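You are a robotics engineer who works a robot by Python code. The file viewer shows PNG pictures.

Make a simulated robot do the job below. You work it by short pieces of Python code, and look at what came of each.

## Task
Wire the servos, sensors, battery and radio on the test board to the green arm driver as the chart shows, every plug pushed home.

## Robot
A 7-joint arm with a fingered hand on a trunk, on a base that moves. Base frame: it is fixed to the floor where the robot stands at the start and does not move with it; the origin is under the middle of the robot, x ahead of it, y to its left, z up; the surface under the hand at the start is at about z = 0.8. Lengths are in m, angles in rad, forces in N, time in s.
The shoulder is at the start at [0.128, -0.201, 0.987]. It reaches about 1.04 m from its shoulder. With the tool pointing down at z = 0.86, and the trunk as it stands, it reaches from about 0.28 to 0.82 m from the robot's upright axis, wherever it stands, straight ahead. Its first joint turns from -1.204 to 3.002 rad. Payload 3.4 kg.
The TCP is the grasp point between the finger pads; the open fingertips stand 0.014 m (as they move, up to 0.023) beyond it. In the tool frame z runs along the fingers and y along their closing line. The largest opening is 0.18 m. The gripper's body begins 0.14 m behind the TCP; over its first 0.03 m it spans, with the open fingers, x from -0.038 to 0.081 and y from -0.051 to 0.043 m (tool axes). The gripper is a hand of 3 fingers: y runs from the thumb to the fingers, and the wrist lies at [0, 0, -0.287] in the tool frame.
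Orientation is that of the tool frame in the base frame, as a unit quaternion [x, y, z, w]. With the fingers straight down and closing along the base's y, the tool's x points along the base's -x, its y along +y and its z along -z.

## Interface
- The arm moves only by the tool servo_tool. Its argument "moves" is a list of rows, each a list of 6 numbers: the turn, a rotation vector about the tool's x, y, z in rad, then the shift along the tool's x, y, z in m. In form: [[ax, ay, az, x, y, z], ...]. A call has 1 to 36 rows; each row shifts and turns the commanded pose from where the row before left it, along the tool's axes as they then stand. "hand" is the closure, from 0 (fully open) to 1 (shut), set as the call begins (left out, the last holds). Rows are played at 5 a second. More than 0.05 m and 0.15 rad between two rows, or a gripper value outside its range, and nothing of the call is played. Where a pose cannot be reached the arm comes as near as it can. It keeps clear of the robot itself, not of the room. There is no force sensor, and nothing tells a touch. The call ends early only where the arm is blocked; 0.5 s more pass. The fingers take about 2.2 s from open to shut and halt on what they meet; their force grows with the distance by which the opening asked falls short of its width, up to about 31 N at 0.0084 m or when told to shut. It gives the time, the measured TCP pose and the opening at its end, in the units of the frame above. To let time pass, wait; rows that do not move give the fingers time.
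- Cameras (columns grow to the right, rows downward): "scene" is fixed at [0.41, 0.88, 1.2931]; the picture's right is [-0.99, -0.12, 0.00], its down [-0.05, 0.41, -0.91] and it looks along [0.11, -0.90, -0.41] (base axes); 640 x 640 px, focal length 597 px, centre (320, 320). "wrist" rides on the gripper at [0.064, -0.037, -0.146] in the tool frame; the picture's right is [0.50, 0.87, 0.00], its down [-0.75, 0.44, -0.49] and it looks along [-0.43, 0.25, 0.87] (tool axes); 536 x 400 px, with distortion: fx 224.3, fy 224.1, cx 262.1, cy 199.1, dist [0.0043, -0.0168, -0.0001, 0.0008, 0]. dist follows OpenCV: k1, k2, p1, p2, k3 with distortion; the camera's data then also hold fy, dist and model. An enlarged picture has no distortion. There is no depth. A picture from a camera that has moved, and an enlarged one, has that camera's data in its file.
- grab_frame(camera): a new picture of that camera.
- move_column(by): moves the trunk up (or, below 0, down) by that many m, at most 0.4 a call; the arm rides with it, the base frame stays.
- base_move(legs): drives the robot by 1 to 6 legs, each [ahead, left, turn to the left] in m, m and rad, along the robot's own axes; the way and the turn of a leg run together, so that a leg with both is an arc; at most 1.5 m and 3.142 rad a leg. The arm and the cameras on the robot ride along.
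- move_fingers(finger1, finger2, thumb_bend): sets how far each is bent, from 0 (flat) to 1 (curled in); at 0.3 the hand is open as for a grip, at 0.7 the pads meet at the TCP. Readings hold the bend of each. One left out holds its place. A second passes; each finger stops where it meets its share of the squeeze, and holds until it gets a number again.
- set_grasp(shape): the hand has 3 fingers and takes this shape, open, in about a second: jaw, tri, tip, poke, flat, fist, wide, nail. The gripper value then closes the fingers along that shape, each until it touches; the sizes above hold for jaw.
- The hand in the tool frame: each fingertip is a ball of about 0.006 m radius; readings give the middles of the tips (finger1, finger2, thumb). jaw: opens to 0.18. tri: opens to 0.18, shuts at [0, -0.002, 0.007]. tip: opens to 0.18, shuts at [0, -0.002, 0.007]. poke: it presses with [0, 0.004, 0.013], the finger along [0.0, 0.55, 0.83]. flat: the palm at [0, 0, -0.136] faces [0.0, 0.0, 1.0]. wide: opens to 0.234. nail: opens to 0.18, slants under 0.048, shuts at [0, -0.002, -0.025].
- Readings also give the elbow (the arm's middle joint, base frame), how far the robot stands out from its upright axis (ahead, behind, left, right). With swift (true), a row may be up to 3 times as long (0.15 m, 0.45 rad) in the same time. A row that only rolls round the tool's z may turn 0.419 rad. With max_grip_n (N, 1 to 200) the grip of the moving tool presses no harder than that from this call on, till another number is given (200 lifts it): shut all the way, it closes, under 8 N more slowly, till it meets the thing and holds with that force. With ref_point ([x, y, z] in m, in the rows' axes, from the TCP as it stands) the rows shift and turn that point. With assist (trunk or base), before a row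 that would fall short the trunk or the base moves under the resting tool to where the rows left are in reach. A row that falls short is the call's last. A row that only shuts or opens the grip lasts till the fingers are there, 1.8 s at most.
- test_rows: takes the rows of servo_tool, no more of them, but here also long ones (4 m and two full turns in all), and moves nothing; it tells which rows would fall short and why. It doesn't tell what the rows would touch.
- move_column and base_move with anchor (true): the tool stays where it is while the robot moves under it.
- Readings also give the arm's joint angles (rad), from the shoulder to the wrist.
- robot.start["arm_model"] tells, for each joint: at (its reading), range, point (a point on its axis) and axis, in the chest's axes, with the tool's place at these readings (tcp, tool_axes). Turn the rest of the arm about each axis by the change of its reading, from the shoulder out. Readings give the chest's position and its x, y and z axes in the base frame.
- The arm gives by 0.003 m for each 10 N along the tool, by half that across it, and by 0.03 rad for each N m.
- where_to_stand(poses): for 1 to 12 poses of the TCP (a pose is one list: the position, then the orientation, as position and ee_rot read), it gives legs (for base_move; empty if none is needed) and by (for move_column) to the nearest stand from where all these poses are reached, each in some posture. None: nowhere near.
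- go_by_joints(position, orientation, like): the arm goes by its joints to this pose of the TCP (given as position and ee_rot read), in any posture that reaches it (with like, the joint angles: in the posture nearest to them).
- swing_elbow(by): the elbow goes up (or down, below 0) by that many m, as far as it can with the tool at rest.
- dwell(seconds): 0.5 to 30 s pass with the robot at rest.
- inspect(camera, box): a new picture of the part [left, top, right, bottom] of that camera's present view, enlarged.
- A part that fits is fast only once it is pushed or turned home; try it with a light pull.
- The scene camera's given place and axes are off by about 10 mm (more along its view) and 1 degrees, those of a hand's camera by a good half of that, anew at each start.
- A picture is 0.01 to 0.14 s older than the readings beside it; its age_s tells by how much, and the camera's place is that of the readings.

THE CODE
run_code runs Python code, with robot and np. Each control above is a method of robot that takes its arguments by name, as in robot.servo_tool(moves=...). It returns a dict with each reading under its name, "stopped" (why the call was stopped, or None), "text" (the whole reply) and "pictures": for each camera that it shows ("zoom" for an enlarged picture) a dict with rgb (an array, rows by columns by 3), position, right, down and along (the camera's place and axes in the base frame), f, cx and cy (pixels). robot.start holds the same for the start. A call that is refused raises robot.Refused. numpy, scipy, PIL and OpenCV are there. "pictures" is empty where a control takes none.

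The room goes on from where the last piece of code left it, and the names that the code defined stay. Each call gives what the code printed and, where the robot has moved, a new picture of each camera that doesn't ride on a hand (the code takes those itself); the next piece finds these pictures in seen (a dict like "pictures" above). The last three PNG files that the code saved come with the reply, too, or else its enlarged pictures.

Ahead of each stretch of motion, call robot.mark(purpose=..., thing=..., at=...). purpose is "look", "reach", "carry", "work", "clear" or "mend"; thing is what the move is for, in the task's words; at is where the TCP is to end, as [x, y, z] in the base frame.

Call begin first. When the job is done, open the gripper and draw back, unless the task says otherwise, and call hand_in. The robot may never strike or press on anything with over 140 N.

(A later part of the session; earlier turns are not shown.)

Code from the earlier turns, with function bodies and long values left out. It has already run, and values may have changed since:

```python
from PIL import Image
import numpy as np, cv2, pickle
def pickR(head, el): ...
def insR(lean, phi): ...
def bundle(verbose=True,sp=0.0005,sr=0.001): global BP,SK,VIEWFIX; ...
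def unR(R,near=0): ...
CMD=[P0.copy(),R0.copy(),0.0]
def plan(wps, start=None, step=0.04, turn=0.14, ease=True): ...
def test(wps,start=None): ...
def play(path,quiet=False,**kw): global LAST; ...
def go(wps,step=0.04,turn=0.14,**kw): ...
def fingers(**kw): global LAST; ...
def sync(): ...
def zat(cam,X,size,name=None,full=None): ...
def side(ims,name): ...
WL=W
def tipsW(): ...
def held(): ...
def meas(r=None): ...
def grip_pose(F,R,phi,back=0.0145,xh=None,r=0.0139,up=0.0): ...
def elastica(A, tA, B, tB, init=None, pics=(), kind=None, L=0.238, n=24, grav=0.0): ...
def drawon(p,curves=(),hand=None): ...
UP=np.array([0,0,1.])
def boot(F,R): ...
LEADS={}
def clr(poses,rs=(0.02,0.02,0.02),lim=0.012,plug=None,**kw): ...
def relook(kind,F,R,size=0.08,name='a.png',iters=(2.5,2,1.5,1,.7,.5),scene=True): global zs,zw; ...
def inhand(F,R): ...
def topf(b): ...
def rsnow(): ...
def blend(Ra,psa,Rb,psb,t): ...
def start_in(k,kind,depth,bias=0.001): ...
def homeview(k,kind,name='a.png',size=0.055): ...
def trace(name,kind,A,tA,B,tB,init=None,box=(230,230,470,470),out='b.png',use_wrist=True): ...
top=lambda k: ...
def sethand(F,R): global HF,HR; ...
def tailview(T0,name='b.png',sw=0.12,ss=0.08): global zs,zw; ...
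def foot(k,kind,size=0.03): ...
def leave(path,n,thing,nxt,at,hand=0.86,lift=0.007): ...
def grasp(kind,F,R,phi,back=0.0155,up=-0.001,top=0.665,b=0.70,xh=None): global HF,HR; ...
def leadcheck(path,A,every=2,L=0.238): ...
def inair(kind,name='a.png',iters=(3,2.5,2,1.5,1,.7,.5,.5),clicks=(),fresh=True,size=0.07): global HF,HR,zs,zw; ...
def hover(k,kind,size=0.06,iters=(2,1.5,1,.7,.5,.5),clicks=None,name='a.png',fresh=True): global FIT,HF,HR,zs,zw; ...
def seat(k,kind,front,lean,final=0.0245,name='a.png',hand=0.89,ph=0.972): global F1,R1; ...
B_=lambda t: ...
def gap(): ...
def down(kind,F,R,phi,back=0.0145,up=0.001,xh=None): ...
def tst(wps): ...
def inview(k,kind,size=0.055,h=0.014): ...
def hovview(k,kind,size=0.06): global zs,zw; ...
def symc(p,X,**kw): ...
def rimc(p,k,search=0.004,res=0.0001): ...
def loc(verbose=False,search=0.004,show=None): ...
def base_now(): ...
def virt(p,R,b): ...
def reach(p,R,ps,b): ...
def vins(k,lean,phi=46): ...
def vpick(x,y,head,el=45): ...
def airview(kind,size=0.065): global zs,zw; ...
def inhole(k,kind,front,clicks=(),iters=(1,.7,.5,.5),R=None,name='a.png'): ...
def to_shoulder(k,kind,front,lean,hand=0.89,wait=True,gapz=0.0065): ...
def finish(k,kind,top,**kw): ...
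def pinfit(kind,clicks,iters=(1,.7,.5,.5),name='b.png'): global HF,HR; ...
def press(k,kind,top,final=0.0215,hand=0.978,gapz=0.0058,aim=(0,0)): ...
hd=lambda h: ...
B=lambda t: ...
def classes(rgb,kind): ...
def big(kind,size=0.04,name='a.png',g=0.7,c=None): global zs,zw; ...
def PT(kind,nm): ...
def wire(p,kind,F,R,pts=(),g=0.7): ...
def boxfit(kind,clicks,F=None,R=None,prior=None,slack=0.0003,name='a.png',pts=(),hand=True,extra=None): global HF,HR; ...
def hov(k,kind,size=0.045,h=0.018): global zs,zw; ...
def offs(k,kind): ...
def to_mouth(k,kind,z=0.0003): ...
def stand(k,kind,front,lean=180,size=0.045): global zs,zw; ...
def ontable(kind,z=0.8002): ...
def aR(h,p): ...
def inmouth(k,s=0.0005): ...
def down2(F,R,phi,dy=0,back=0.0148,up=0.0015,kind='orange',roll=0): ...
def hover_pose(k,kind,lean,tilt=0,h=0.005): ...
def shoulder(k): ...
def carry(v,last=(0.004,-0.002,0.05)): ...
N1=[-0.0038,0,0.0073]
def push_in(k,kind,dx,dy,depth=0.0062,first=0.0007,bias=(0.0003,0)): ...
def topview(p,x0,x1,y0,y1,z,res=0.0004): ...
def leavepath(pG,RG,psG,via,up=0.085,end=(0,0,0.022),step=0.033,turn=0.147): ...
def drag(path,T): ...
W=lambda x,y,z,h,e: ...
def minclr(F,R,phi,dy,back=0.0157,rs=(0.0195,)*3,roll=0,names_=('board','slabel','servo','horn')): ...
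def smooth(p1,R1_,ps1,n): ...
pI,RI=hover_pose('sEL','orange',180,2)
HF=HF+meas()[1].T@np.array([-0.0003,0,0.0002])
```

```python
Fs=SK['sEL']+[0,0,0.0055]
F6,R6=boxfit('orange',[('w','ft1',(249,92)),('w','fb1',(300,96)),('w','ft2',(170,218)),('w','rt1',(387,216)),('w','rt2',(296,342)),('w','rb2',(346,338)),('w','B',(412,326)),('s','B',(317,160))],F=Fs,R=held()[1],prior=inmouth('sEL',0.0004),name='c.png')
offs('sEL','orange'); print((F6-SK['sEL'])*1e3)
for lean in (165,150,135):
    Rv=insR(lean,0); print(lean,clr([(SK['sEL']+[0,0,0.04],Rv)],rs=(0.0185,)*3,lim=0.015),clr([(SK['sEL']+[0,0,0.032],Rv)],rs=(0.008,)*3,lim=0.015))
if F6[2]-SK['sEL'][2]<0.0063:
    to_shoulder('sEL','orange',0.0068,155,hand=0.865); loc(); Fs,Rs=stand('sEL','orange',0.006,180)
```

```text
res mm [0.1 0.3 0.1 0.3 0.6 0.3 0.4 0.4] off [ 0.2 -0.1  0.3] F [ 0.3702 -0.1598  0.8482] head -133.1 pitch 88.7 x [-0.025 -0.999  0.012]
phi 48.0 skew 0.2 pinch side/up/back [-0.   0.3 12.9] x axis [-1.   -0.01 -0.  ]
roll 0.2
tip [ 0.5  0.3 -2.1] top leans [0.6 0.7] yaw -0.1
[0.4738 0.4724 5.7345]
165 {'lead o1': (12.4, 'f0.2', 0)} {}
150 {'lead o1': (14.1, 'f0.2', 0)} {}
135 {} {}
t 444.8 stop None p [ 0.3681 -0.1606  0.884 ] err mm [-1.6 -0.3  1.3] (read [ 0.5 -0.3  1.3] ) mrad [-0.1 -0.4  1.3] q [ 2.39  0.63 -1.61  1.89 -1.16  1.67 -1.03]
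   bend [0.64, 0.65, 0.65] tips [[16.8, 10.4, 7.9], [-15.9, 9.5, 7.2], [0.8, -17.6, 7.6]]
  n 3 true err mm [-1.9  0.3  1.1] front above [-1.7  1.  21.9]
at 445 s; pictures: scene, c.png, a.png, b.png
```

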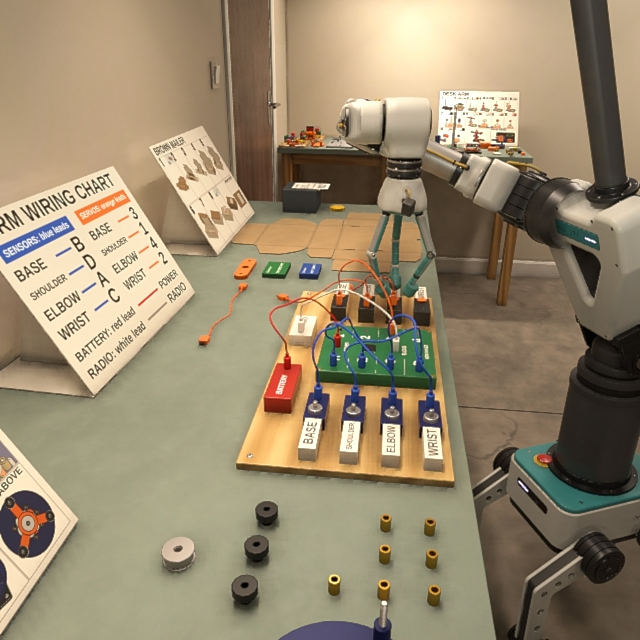

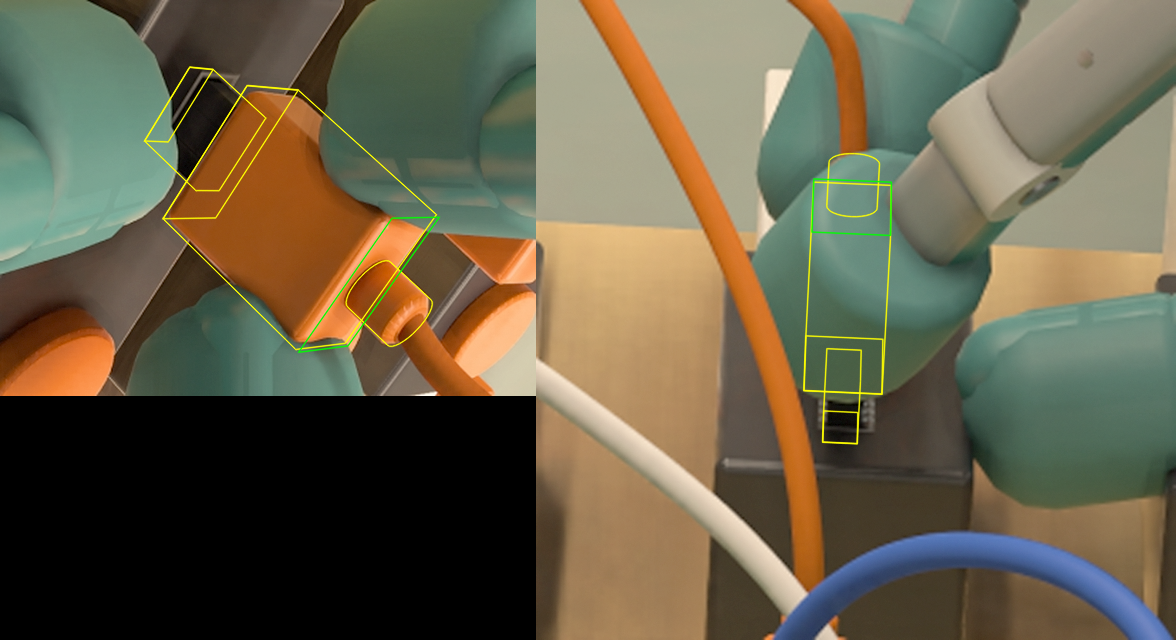

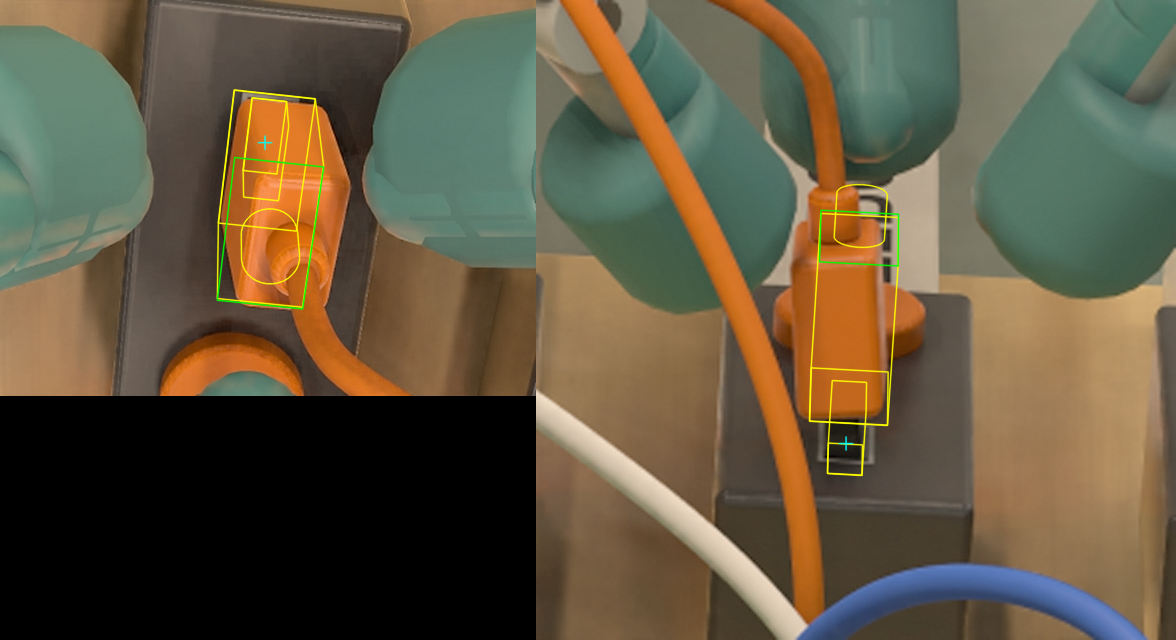

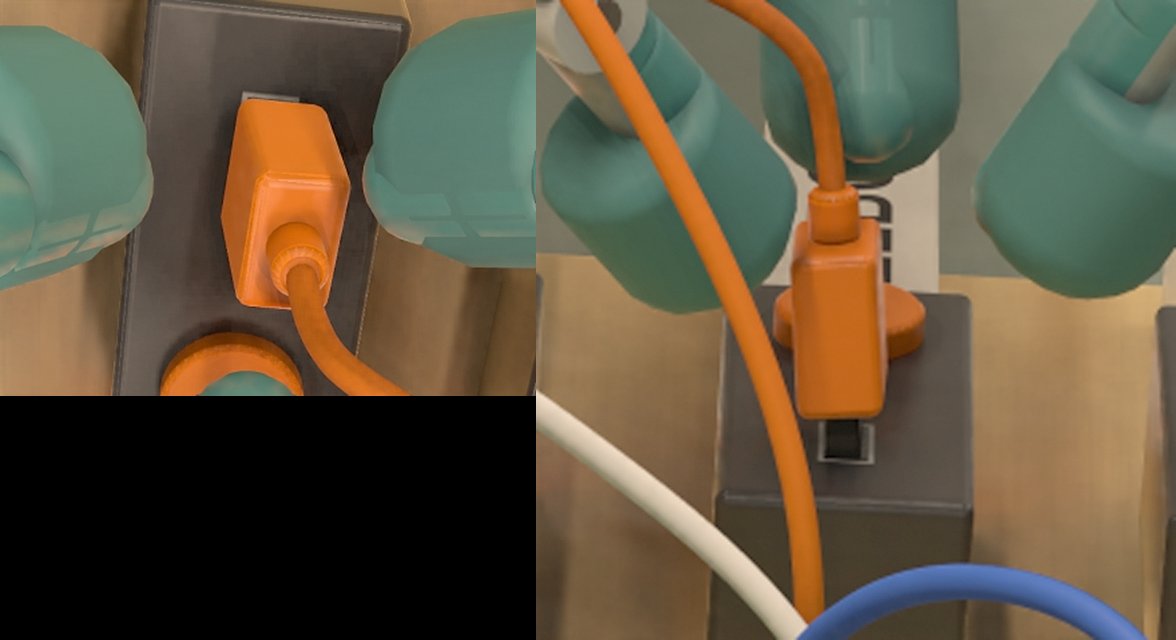

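```python
F6,R6=boxfit('orange',[('w','ft1',(241,100)),('w','ft2',(221,222)),('w','fb1',(323,106)),('w','rt1',(260,174)),('w','rt2',(238,303)),('w','rb1',(350,181)),('w','B',(301,273)),('s','ft1',(343,417)),('s','fb1',(263,417)),('s','rt2',(344,221)),('s','rt1',(337,262)),('s','rb1',(257,261)),('s','B',(297,190))],F=Fs,R=Rs,prior=inmouth('sEL'),hand=False,name='b.png')
sh=shoulder('sEL')
if np.linalg.norm((sh-SK['sEL'])[:2])<0.005 and sh[2]-SK['sEL'][2]<0.0272:
    finish('sEL','orange',top=np.r_[SK['sEL'][:2]+(sh-SK['sEL'])[:2]*0.8,SK['sEL'][2]+0.0272],final=0.0225,hand=0.978,aim=(0,0),gapz=0.0062)
```

```text
res mm [0.6 0.1 0.4 0.7 0.2 0.5 0.3 0.4 0.6 0.6 0.5 0.5 0.3] off [ 0.1  0.  -0. ] F [ 0.3702 -0.1606  0.8481] head 153.8 pitch 83.6 x [-0.086 -0.995 -0.041]
front [ 0.4525 -0.2831  5.7113] shoulder [ 2.4437 -1.2648 25.5877] tips [[14.6, 11.2, 33.5], [0.1, -18.1, 34.2], [-17.5, 8.5, 33.8]] tcp [-1.8747  0.3449 41.4056]
t 446.7 stop None p [ 0.369  -0.1604  0.874 ] err mm [-0.7 -0.1  9.1] (read [1. 1. 9.] ) mrad [ 3.5 -3.7 -2.8] q [ 2.4   0.63 -1.63  1.9  -1.17  1.64 -1.04]
   bend [0.7, 0.7, 0.69] tips [[5.9, 3.4, 5.3], [-7.5, 2.4, 4.1], [0.3, -6.0, 6.1]]
  n 3 true err mm [-0.5  0.5  8.6] front above [-0.2  1.2 11.6]
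tcp over socket [-0.5  0.5 31.1]
at 447 s; pictures: scene, b.png, a.png, c.png
```

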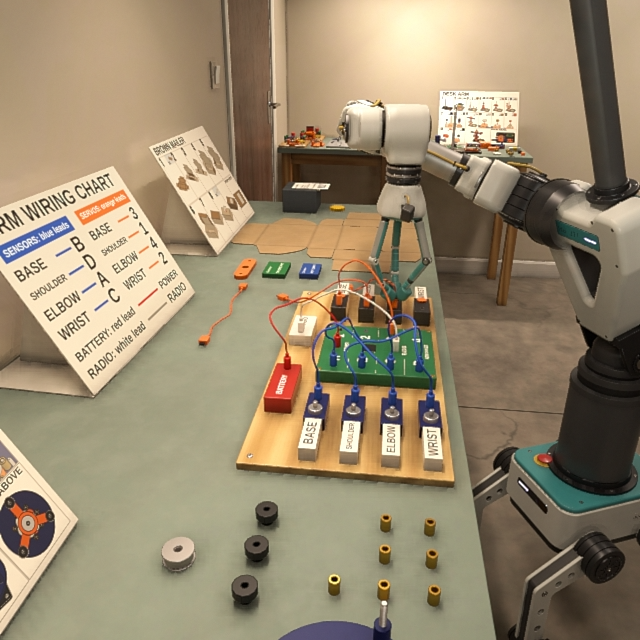

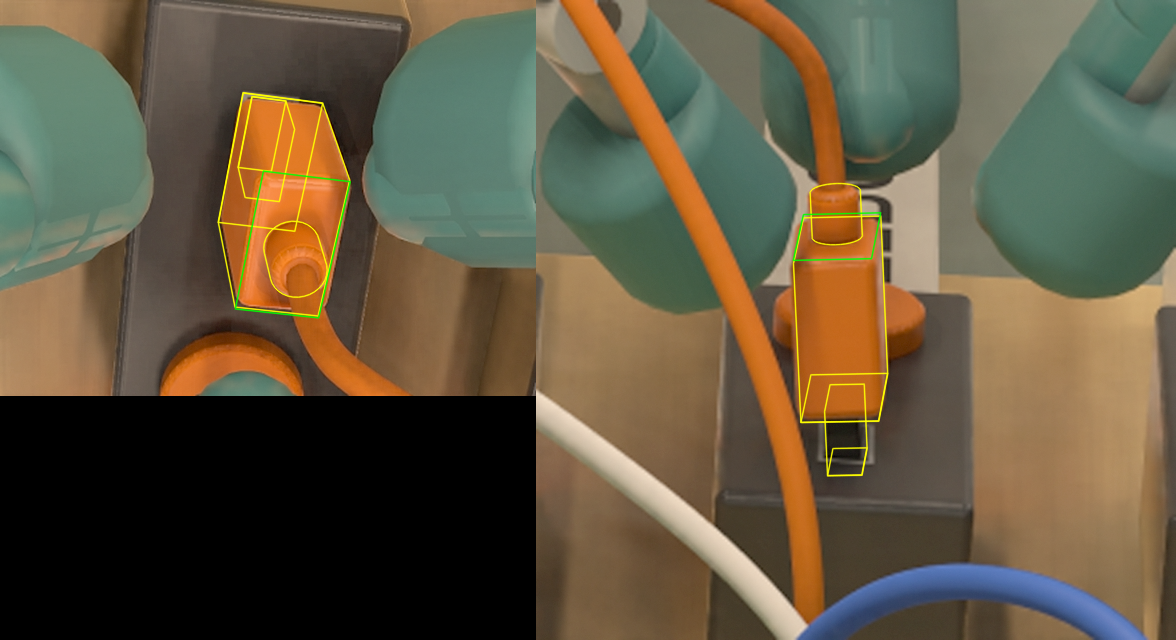

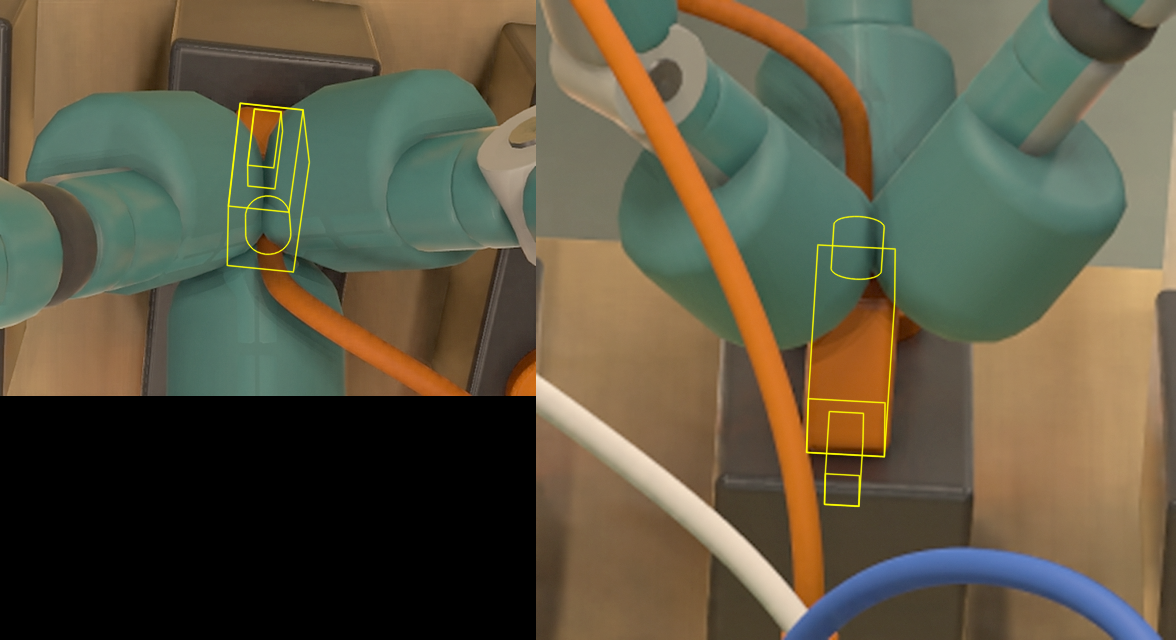

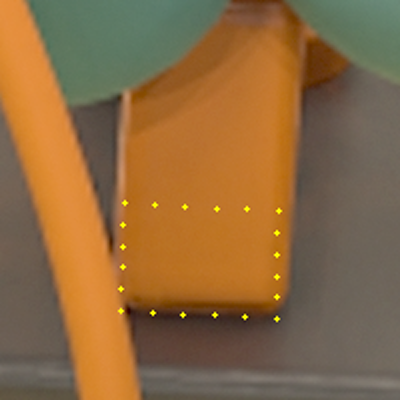

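```python
T0=np.array([0.465,-0.345,0.81]); tailview(T0,'a.png',sw=0.12,ss=0.08); Image.fromarray(cv2.resize(WL['rgb'],(1072,800),interpolation=cv2.INTER_CUBIC)).save('b.png')
```

```text
at 447 s; pictures: a.png, b.png
```

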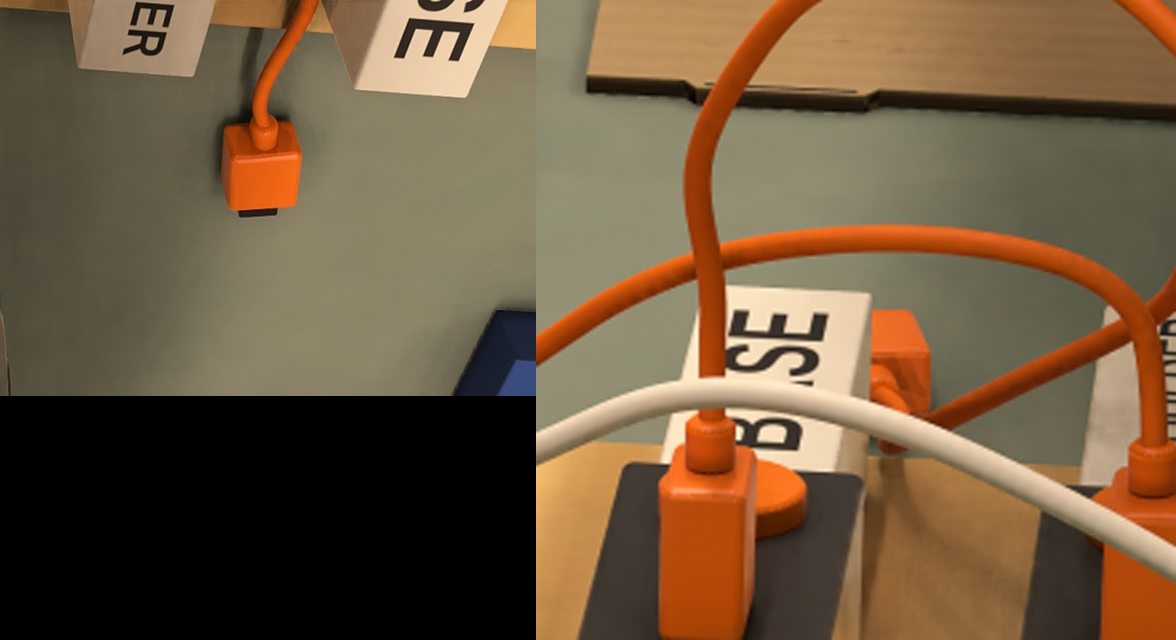

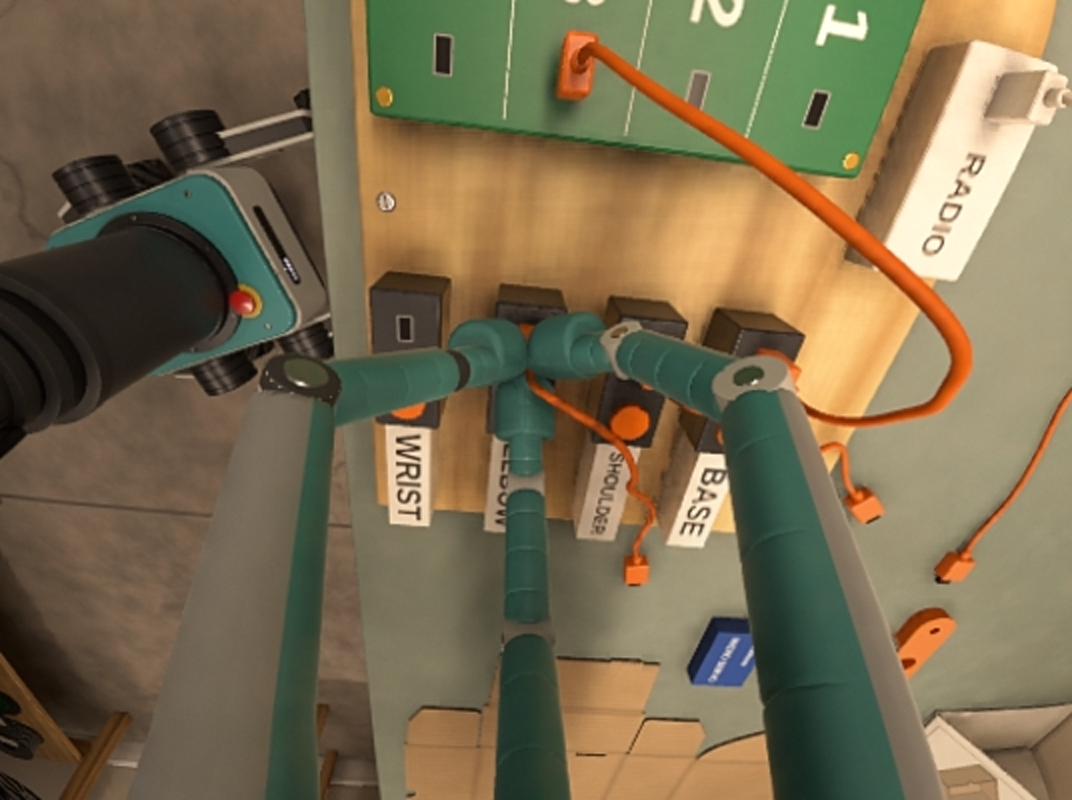

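```python
F2,R2=boxfit('orange',[('w','rb1',(224,127)),('w','rb2',(294,121)),('w','rt1',(232,157)),('w','rt2',(301,152)),('w','ft1',(229,209)),('w','ft2',(297,207)),('w','B',(262,122)),('s','rt1',(394,352)),('s','ft1',(375,310)),('s','B',(344,382))],F=np.array([0.46,-0.338,0.805]),R=aR(-76,3),prior=ontable('orange'),hand=False,slack=0.0006)
hs=list(range(-20,21,5)); print('dy',hs)
for phi in (44,47,50,53):
    print(phi,[minclr(F2,R2,phi,dy,back=0.0152) for dy in hs])
```

```text
res mm [0.4 0.4 0.2 0.4 0.1 0.4 0.4 0.3 0.2 1.4] off [-0.  -0.3  1. ] F [ 0.4655 -0.3495  0.8047] head -78.8 pitch 4.4 x [0.981 0.192 0.032]
dy [-20, -15, -10, -5, 0, 5, 10, 15, 20]
44 [-6.5, -6.4, -4.7, -1.4, 2.9, 1.8, -2.3, -7.5, -7.5]
47 [-5.0, -3.6, -1.7, 2.1, 4.6, 3.3, -1.7, -7.0, -7.5]
50 [-3.1, -0.6, 1.6, 5.1, 6.3, 4.0, -1.0, -5.8, -7.5]
53 [-0.6, 2.6, 4.9, 8.2, 8.0, 5.0, 0.1, -4.9, -7.5]
at 447 s; pictures: a.png
```

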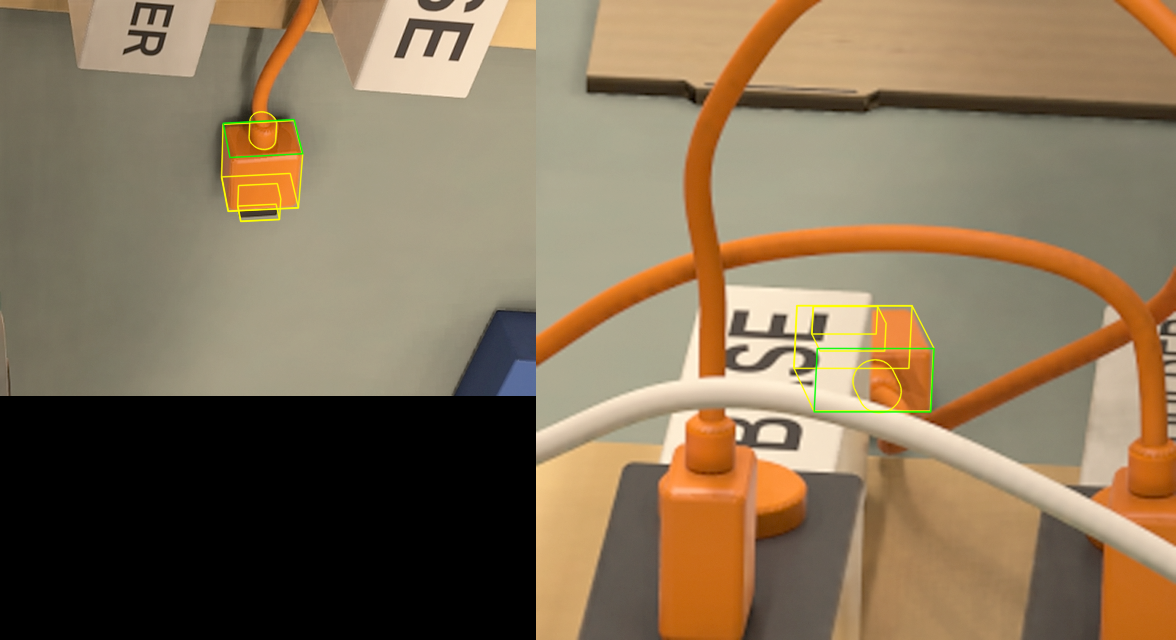

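```python
zs2=zat('scene',np.array([0.42,-0.25,0.86]),0.2)
X=elastica(top('sEL'),UP,boot(F2,R2)[0],-R2[:,2],pics=[WL,zs2],kind='orange'); LEADS['o3']=X; side([drawon(WL,[X]),drawon(zs2,[X])],'c.png'); print(X[::3].round(3))
R2=aR(-78.8,4); pG,RG=grip_pose(F2,R2,45,back=0.0152,up=0.001,r=0.0162); psG=np.degrees(unR(RG,0.2)[1]); print(psG,clr([(pG,RG)],rs=(0.0195,)*3))
path=leavepath(pG,RG,psG,[((0.415,-0.255,0.975),0.5),((0.461,-0.335,0.91),0.93)],up=0.075,end=(0,0,0.024))
```

```text
[[ 0.37  -0.16   0.868]
 [ 0.386 -0.169  0.889]
 [ 0.409 -0.187  0.895]
 [ 0.419 -0.214  0.894]
 [ 0.426 -0.237  0.877]
 [ 0.436 -0.256  0.856]
 [ 0.445 -0.276  0.835]
 [ 0.453 -0.298  0.817]
 [ 0.461 -0.325  0.807]]
11.20000000000001 {'table': (-0.5, 'f0.0', 0), 'board': (2.1, 'f1.1', 0), 'slabel': (2.7, 'f0.1', 0), 'lead o3': (7.7, 'body', 0)}
32 (12, 'every row is in reach') {} {'lead o3': (8.4, 'f1.0', 0)}
at 447 s; pictures: scene, c.png
```

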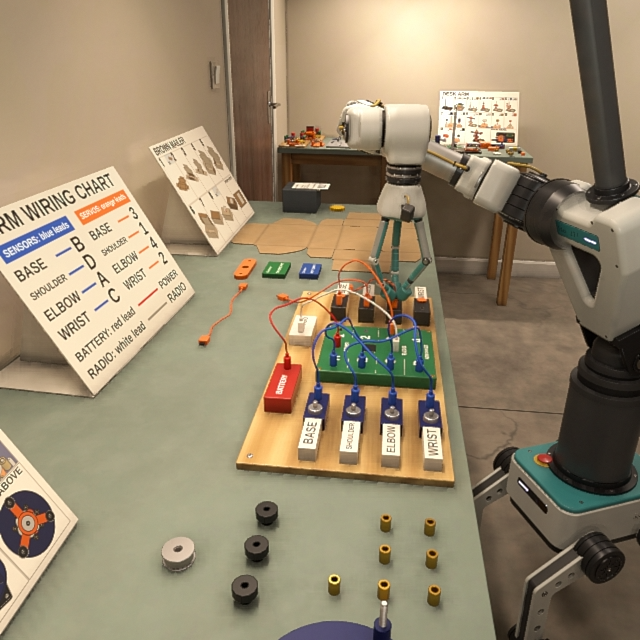

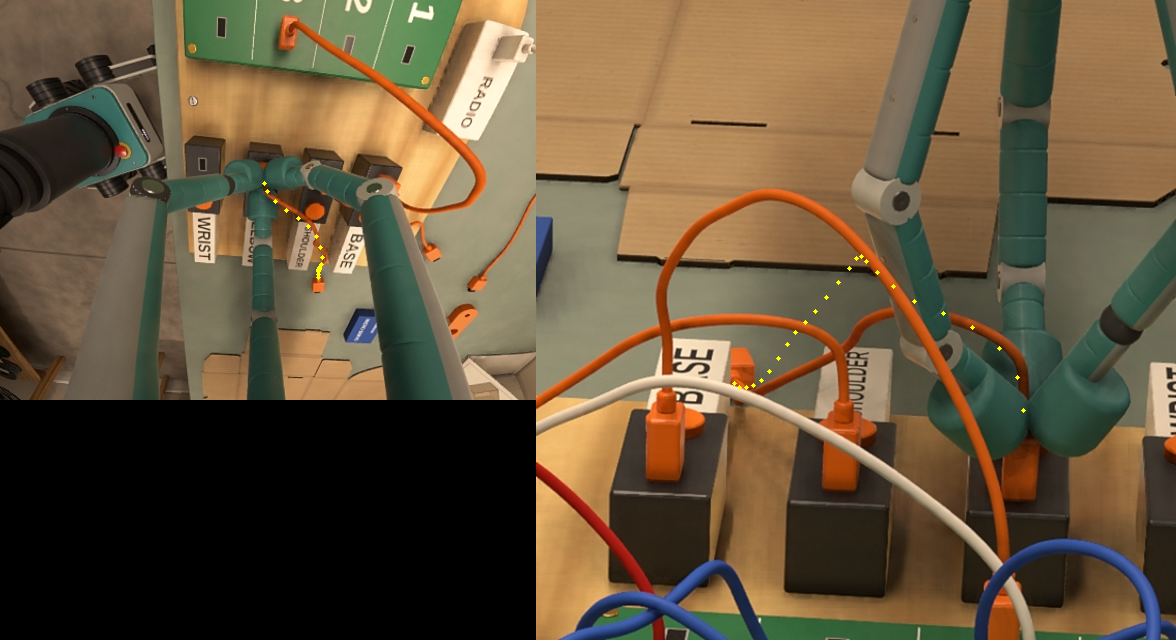

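```python
tgt=SK['4']
leave(path,3,'orange plug in the ELBOW servo','free plug of the ELBOW servo lead',pG,hand=0.855,lift=0.015)
F1,R1=relook('orange',F2,R2,size=0.07); Image.fromarray(foot('sEL','orange')).save('b.png')
Image.fromarray(cv2.resize(WL['rgb'],(1072,800),interpolation=cv2.INTER_CUBIC)).save('c.png')
```

```text
t 455.3 stop None p [ 0.4644 -0.3364  0.8417] err mm [ 1.5 -0.2  0.4] (read [ 1.9 -1.1 -0.8] ) mrad [-9.6 -2.3  2.1] q [ 2.73  0.45 -2.35  1.85 -1.22  1.79  2.77]
   bend [0.64, 0.64, 0.64] tips [[16.7, 9.9, 6.7], [-16.9, 10.4, 6.8], [0.4, -18.6, 7.1]]
no landmarks
  n 0 true err mm [ 1.5 -0.2  0.4] front above [ 134.3 -285.9   -7.2]
F [ 0.4663 -0.3487  0.805 ] moved [0.8 0.8 0.3] head -78.8 pitch down 7.7 x [ 0.9806  0.1956 -0.0076] off [-0.6 -0.1  0.1] [84, 35]
at 455 s; pictures: scene, a.png, b.png, c.png
```

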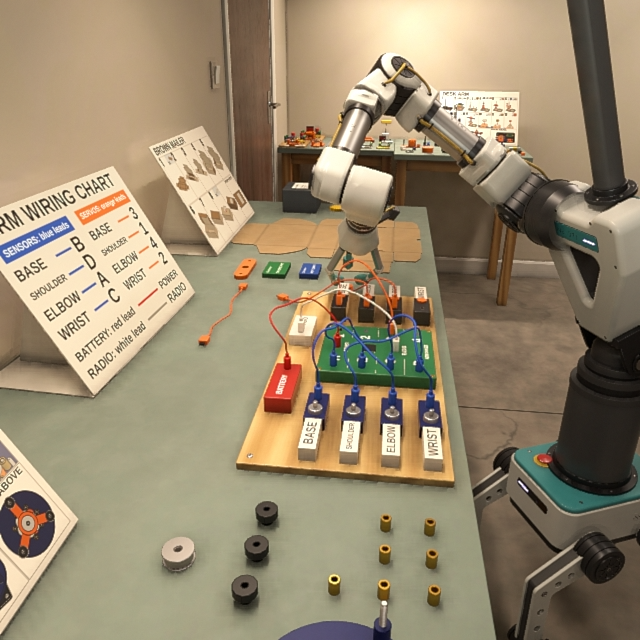

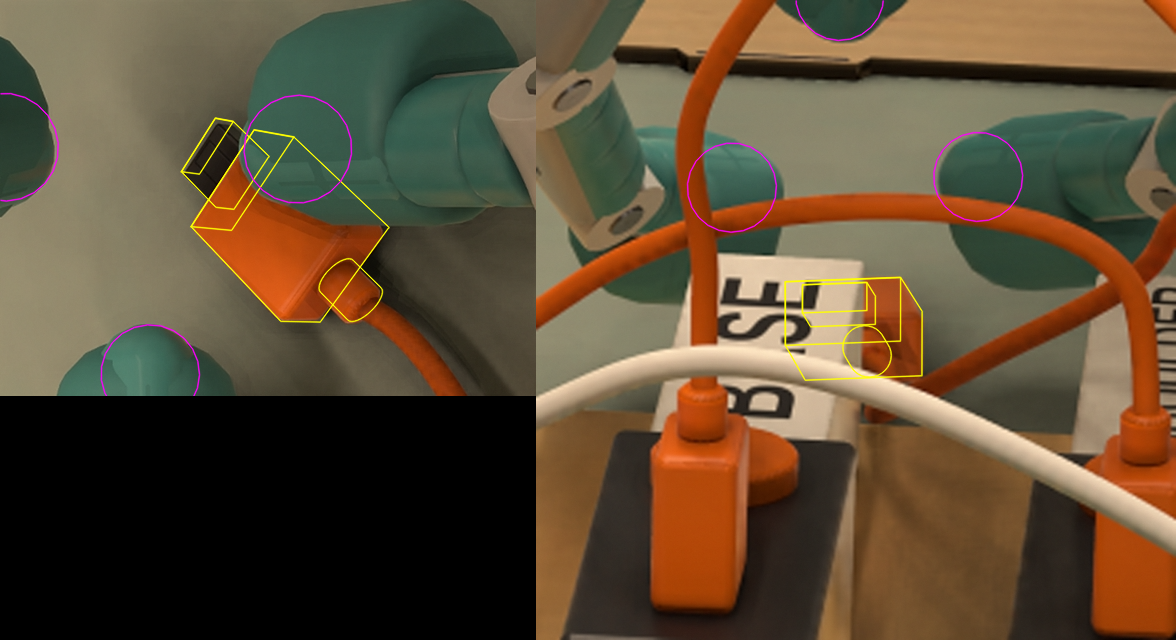

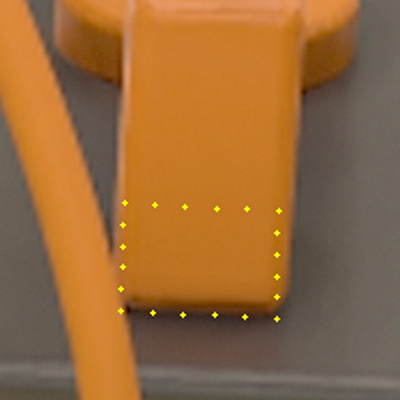

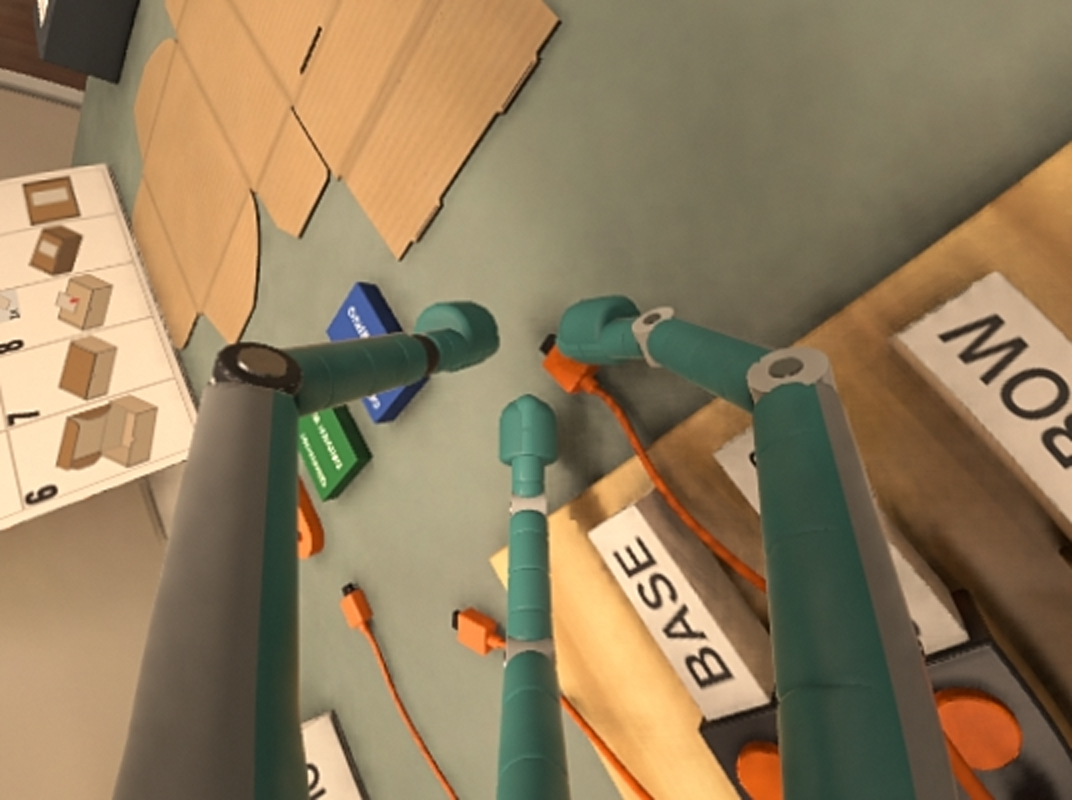

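```python
R1=aR(-78.8,5.5); F1[2]=0.8048; print([minclr(F1,R1,44.5,dy,back=0.0148) for dy in (-4,-2,0,2,4)])
F2,R2=down2(F1,R1,44.5,dy=0,back=0.0148,up=0.0003)
```

```text
[1.0, 2.3, 3.9, 3.5, 3.0]
t 456.6 stop None p [ 0.4626 -0.3362  0.8183] err mm [-1.2 -0.3  1.2] (read [-1.2 -0.5  0.4] ) mrad [1.  0.3 0.8] q [ 2.7   0.46 -2.36  1.87 -1.23  1.73  2.79]
   bend [0.65, 0.65, 0.64] tips [[16.8, 8.1, 7.2], [-17.2, 9.1, 6.5], [0.4, -18.6, 7.1]]
no landmarks
  n 0 true err mm [-1.2 -0.3  1.2] front above [ 132.4 -285.3  -31. ]
F [ 0.467  -0.3488  0.8034] moved [ 0.7 -0.1 -1.4] head -77.7 pitch down 10.5 x [0.976  0.1949 0.0967] off [-1.  -0.2  0.4] [128, 29]
to go mm [ 1.9  0.2 -2.6] tips z [0.8076 0.8075 0.8248] tips in plug frame [[-18.1, 3.1, -15.6], [15.7, -0.4, -16.2], [-0.2, 22.2, 1.6]]
at 457 s; pictures: scene, a.png
```

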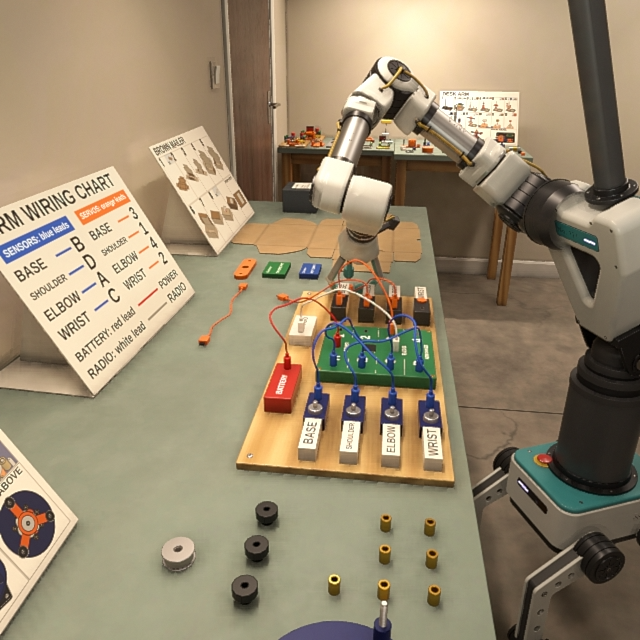

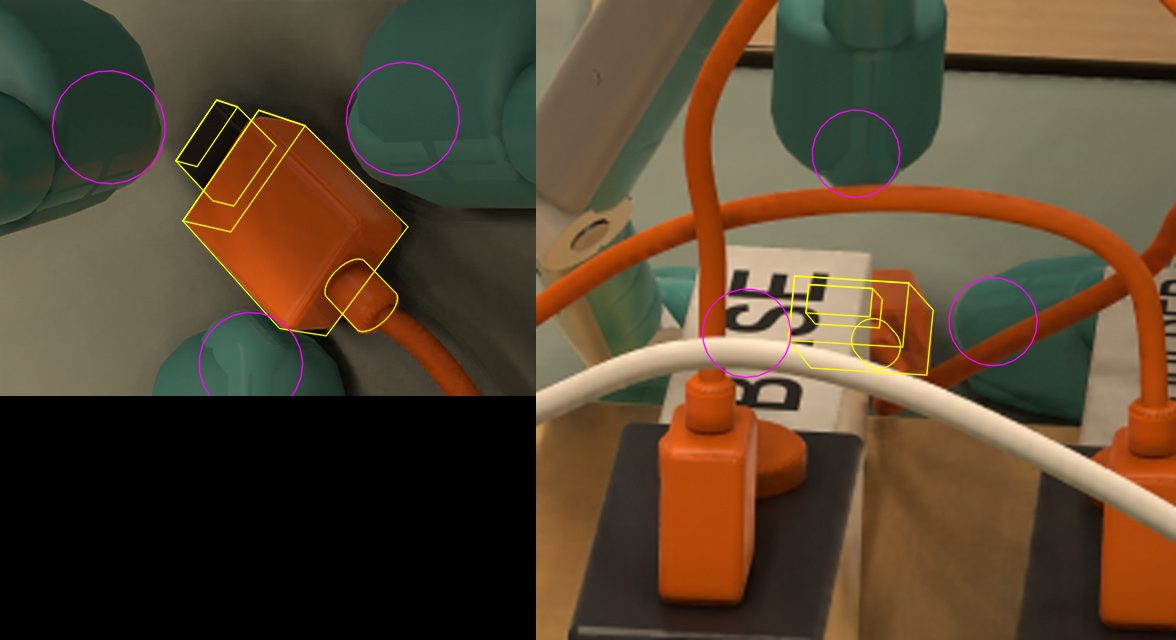

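```python
fingers(finger1=.688,finger2=.688,thumb_bend=.67); loc(); print(gap())
HF,HR=inhand(F1+0.003*R1[:,2],R1); big('orange',name='b.png'); print(np.round(tipsW(),4))
```

```text
t 457.4 stop None p [ 0.4625 -0.3349  0.8174] err mm [-1.2  1.1  0.3] (read [-0.7 -1.7  0.9] ) mrad [1.7 1.4 0.1] q [ 2.7   0.46 -2.36  1.87 -1.23  1.73  2.79]
   bend [0.67, 0.67, 0.67] tips [[13.8, 5.4, 9.4], [-11.6, 5.3, 9.5], [-0.5, -12.5, 7.8]]
no landmarks
  n 0 true err mm [-1.2  1.1  0.3] front above [ 132.3 -284.   -31.9]
0.025400393697736265
phi 44.6 skew 0.0 pinch side/up/back [ 2.1  0.7 15.4] x axis [-1. -0. -0.]
[[ 0.4493 -0.3394  0.8067]
 [ 0.4743 -0.3346  0.8067]
 [ 0.4659 -0.3491  0.8194]]
at 457 s; pictures: scene, b.png
```

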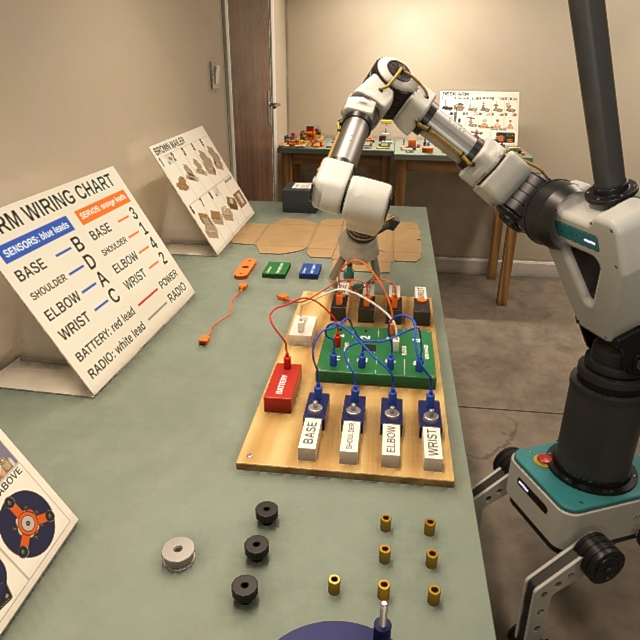

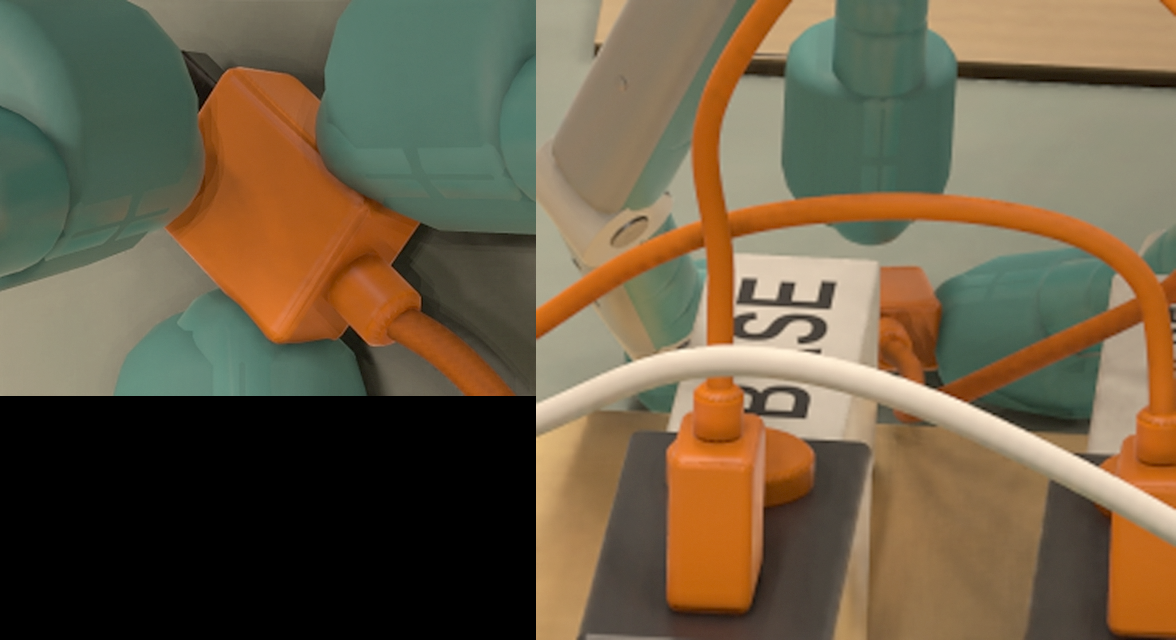

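```python
F6,R6=boxfit('orange',[('w','ft1',(228,68)),('w','fb1',(291,74)),('w','ft2',(166,227)),('w','rt1',(362,200)),('w','rt2',(276,343)),('w','rb2',(338,337)),('w','B',(402,321)),('w',N1,(194,52)),('s','ft1',(385,267)),('s','rt1',(402,303)),('s','B',(358,340))],F=F1+0.002*R1[:,2],R=R1,prior=ontable('orange'),slack=0.0008)
pI,RI=hover_pose('4','orange',180,2); psI=np.degrees(unR(RI,np.radians(270))[1]); print(pI,psI,clr([(pI-[0,0,0.008],RI)],rs=rsnow()))
sync(); c=CMD[0].copy(); Rc=CMD[1].copy(); pc=np.degrees(CMD[2]); LEADS.pop('o3')
def carry(v,last=(0.004,-0.002,0.05),first=(0,0.001,0.032),end=0.016):
    w=[(c+first,Rc,pc)]
    for p,h,e in v: w.append((np.array(p),pickR(h,e),h+90))
    Rl,pl=blend(w[-1][1],np.radians(w[-1][2]),RI,np.radians(psI),0.8)
    return w+[(pI+last,Rl,pl),(pI+[0,0,end],RI,psI)]
wps=carry([((0.462,-0.275,0.935),-55,60),((0.46,-0.19,1.0),5,64),((0.40,-0.125,1.022),80,68),((0.345,-0.082,0.985),145,96)]); path=plan(wps,step=0.028,turn=0.135); print(len(path),test(wps+[(pI,RI,psI)])); print(clr(path[1:],rs=rsnow(),plug='orange',lim=0.02)); print(leadcheck(path,top('sEL'),every=3))
```

```text
res mm [0.2 0.3 2.  0.2 0.4 0.6 0.7 0.3 0.4 0.8 0.4] off [-0.5 -0.2  0.4] F [ 0.4655 -0.3513  0.8049] head -78.4 pitch 9.1 x [ 0.974  0.213 -0.077]
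phi 41.0 skew -0.4 pinch side/up/back [ 0.5 -0.8 14.8] x axis [-1.    0.06  0.05]
roll -4.0
[ 0.3234 -0.063   0.8661] 264.0529480684815 {'driver': (4.2, 'f2.0', 0)}
40 (13, 'every row is in reach')
{}
['0.195/r47/15body', '0.165/r54/20f1.0', '0.146/r48/20f0.0', '0.146/r48/20f1.0', '0.151/r50/20f1.0', '0.154/r50/20f1.0', '0.154/r48/20f1.0', '0.154/r47/20f1.0', '0.153/r46/20f1.0', '0.151/r46/20f1.0', '0.145/r45/20f1.0', '0.136/r45/19f1.0', '0.120/r44/19f1.0', '0.106/r44/20f1.0']
at 457 s; pictures: scene, a.png
```

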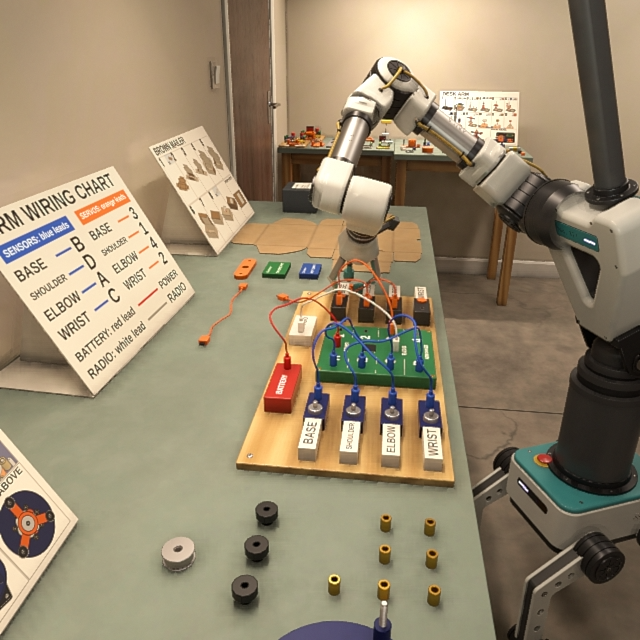

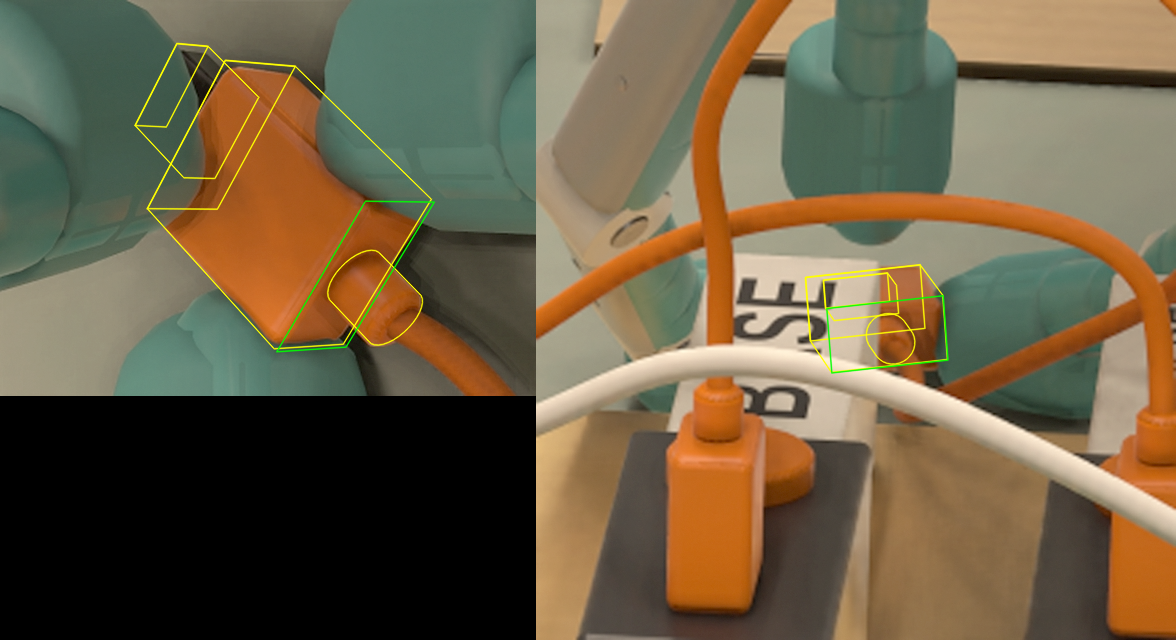

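```python
robot.mark(purpose='carry',thing='ELBOW servo lead to socket 4',at=pI.tolist())
play(path[:4],quiet=True); print(gap())
if gap()>0.0215:
    play(path[4:]); airview('orange'); big('orange',name='b.png')
```

```text
0.02550784193145316
t 466.6 stop None p [ 0.3258 -0.0644  0.8819] err mm [ 2.3 -1.3 -0.2] (read [3.5 0.6 0.9] ) mrad [ 3.6 -5.3 -8.7] q [ 2.6   0.04 -1.66  1.96 -1.48  1.77 -0.82]
   bend [0.66, 0.66, 0.67] tips [[13.8, 7.1, 9.6], [-11.7, 6.9, 9.0], [-0.5, -12.5, 7.8]]
  n 1 true err mm [ 2.9 -0.5 -0.6] front above [ 3.3 -0.5 28.4]
gap 25.5
at 467 s; pictures: scene, a.png, b.png
```

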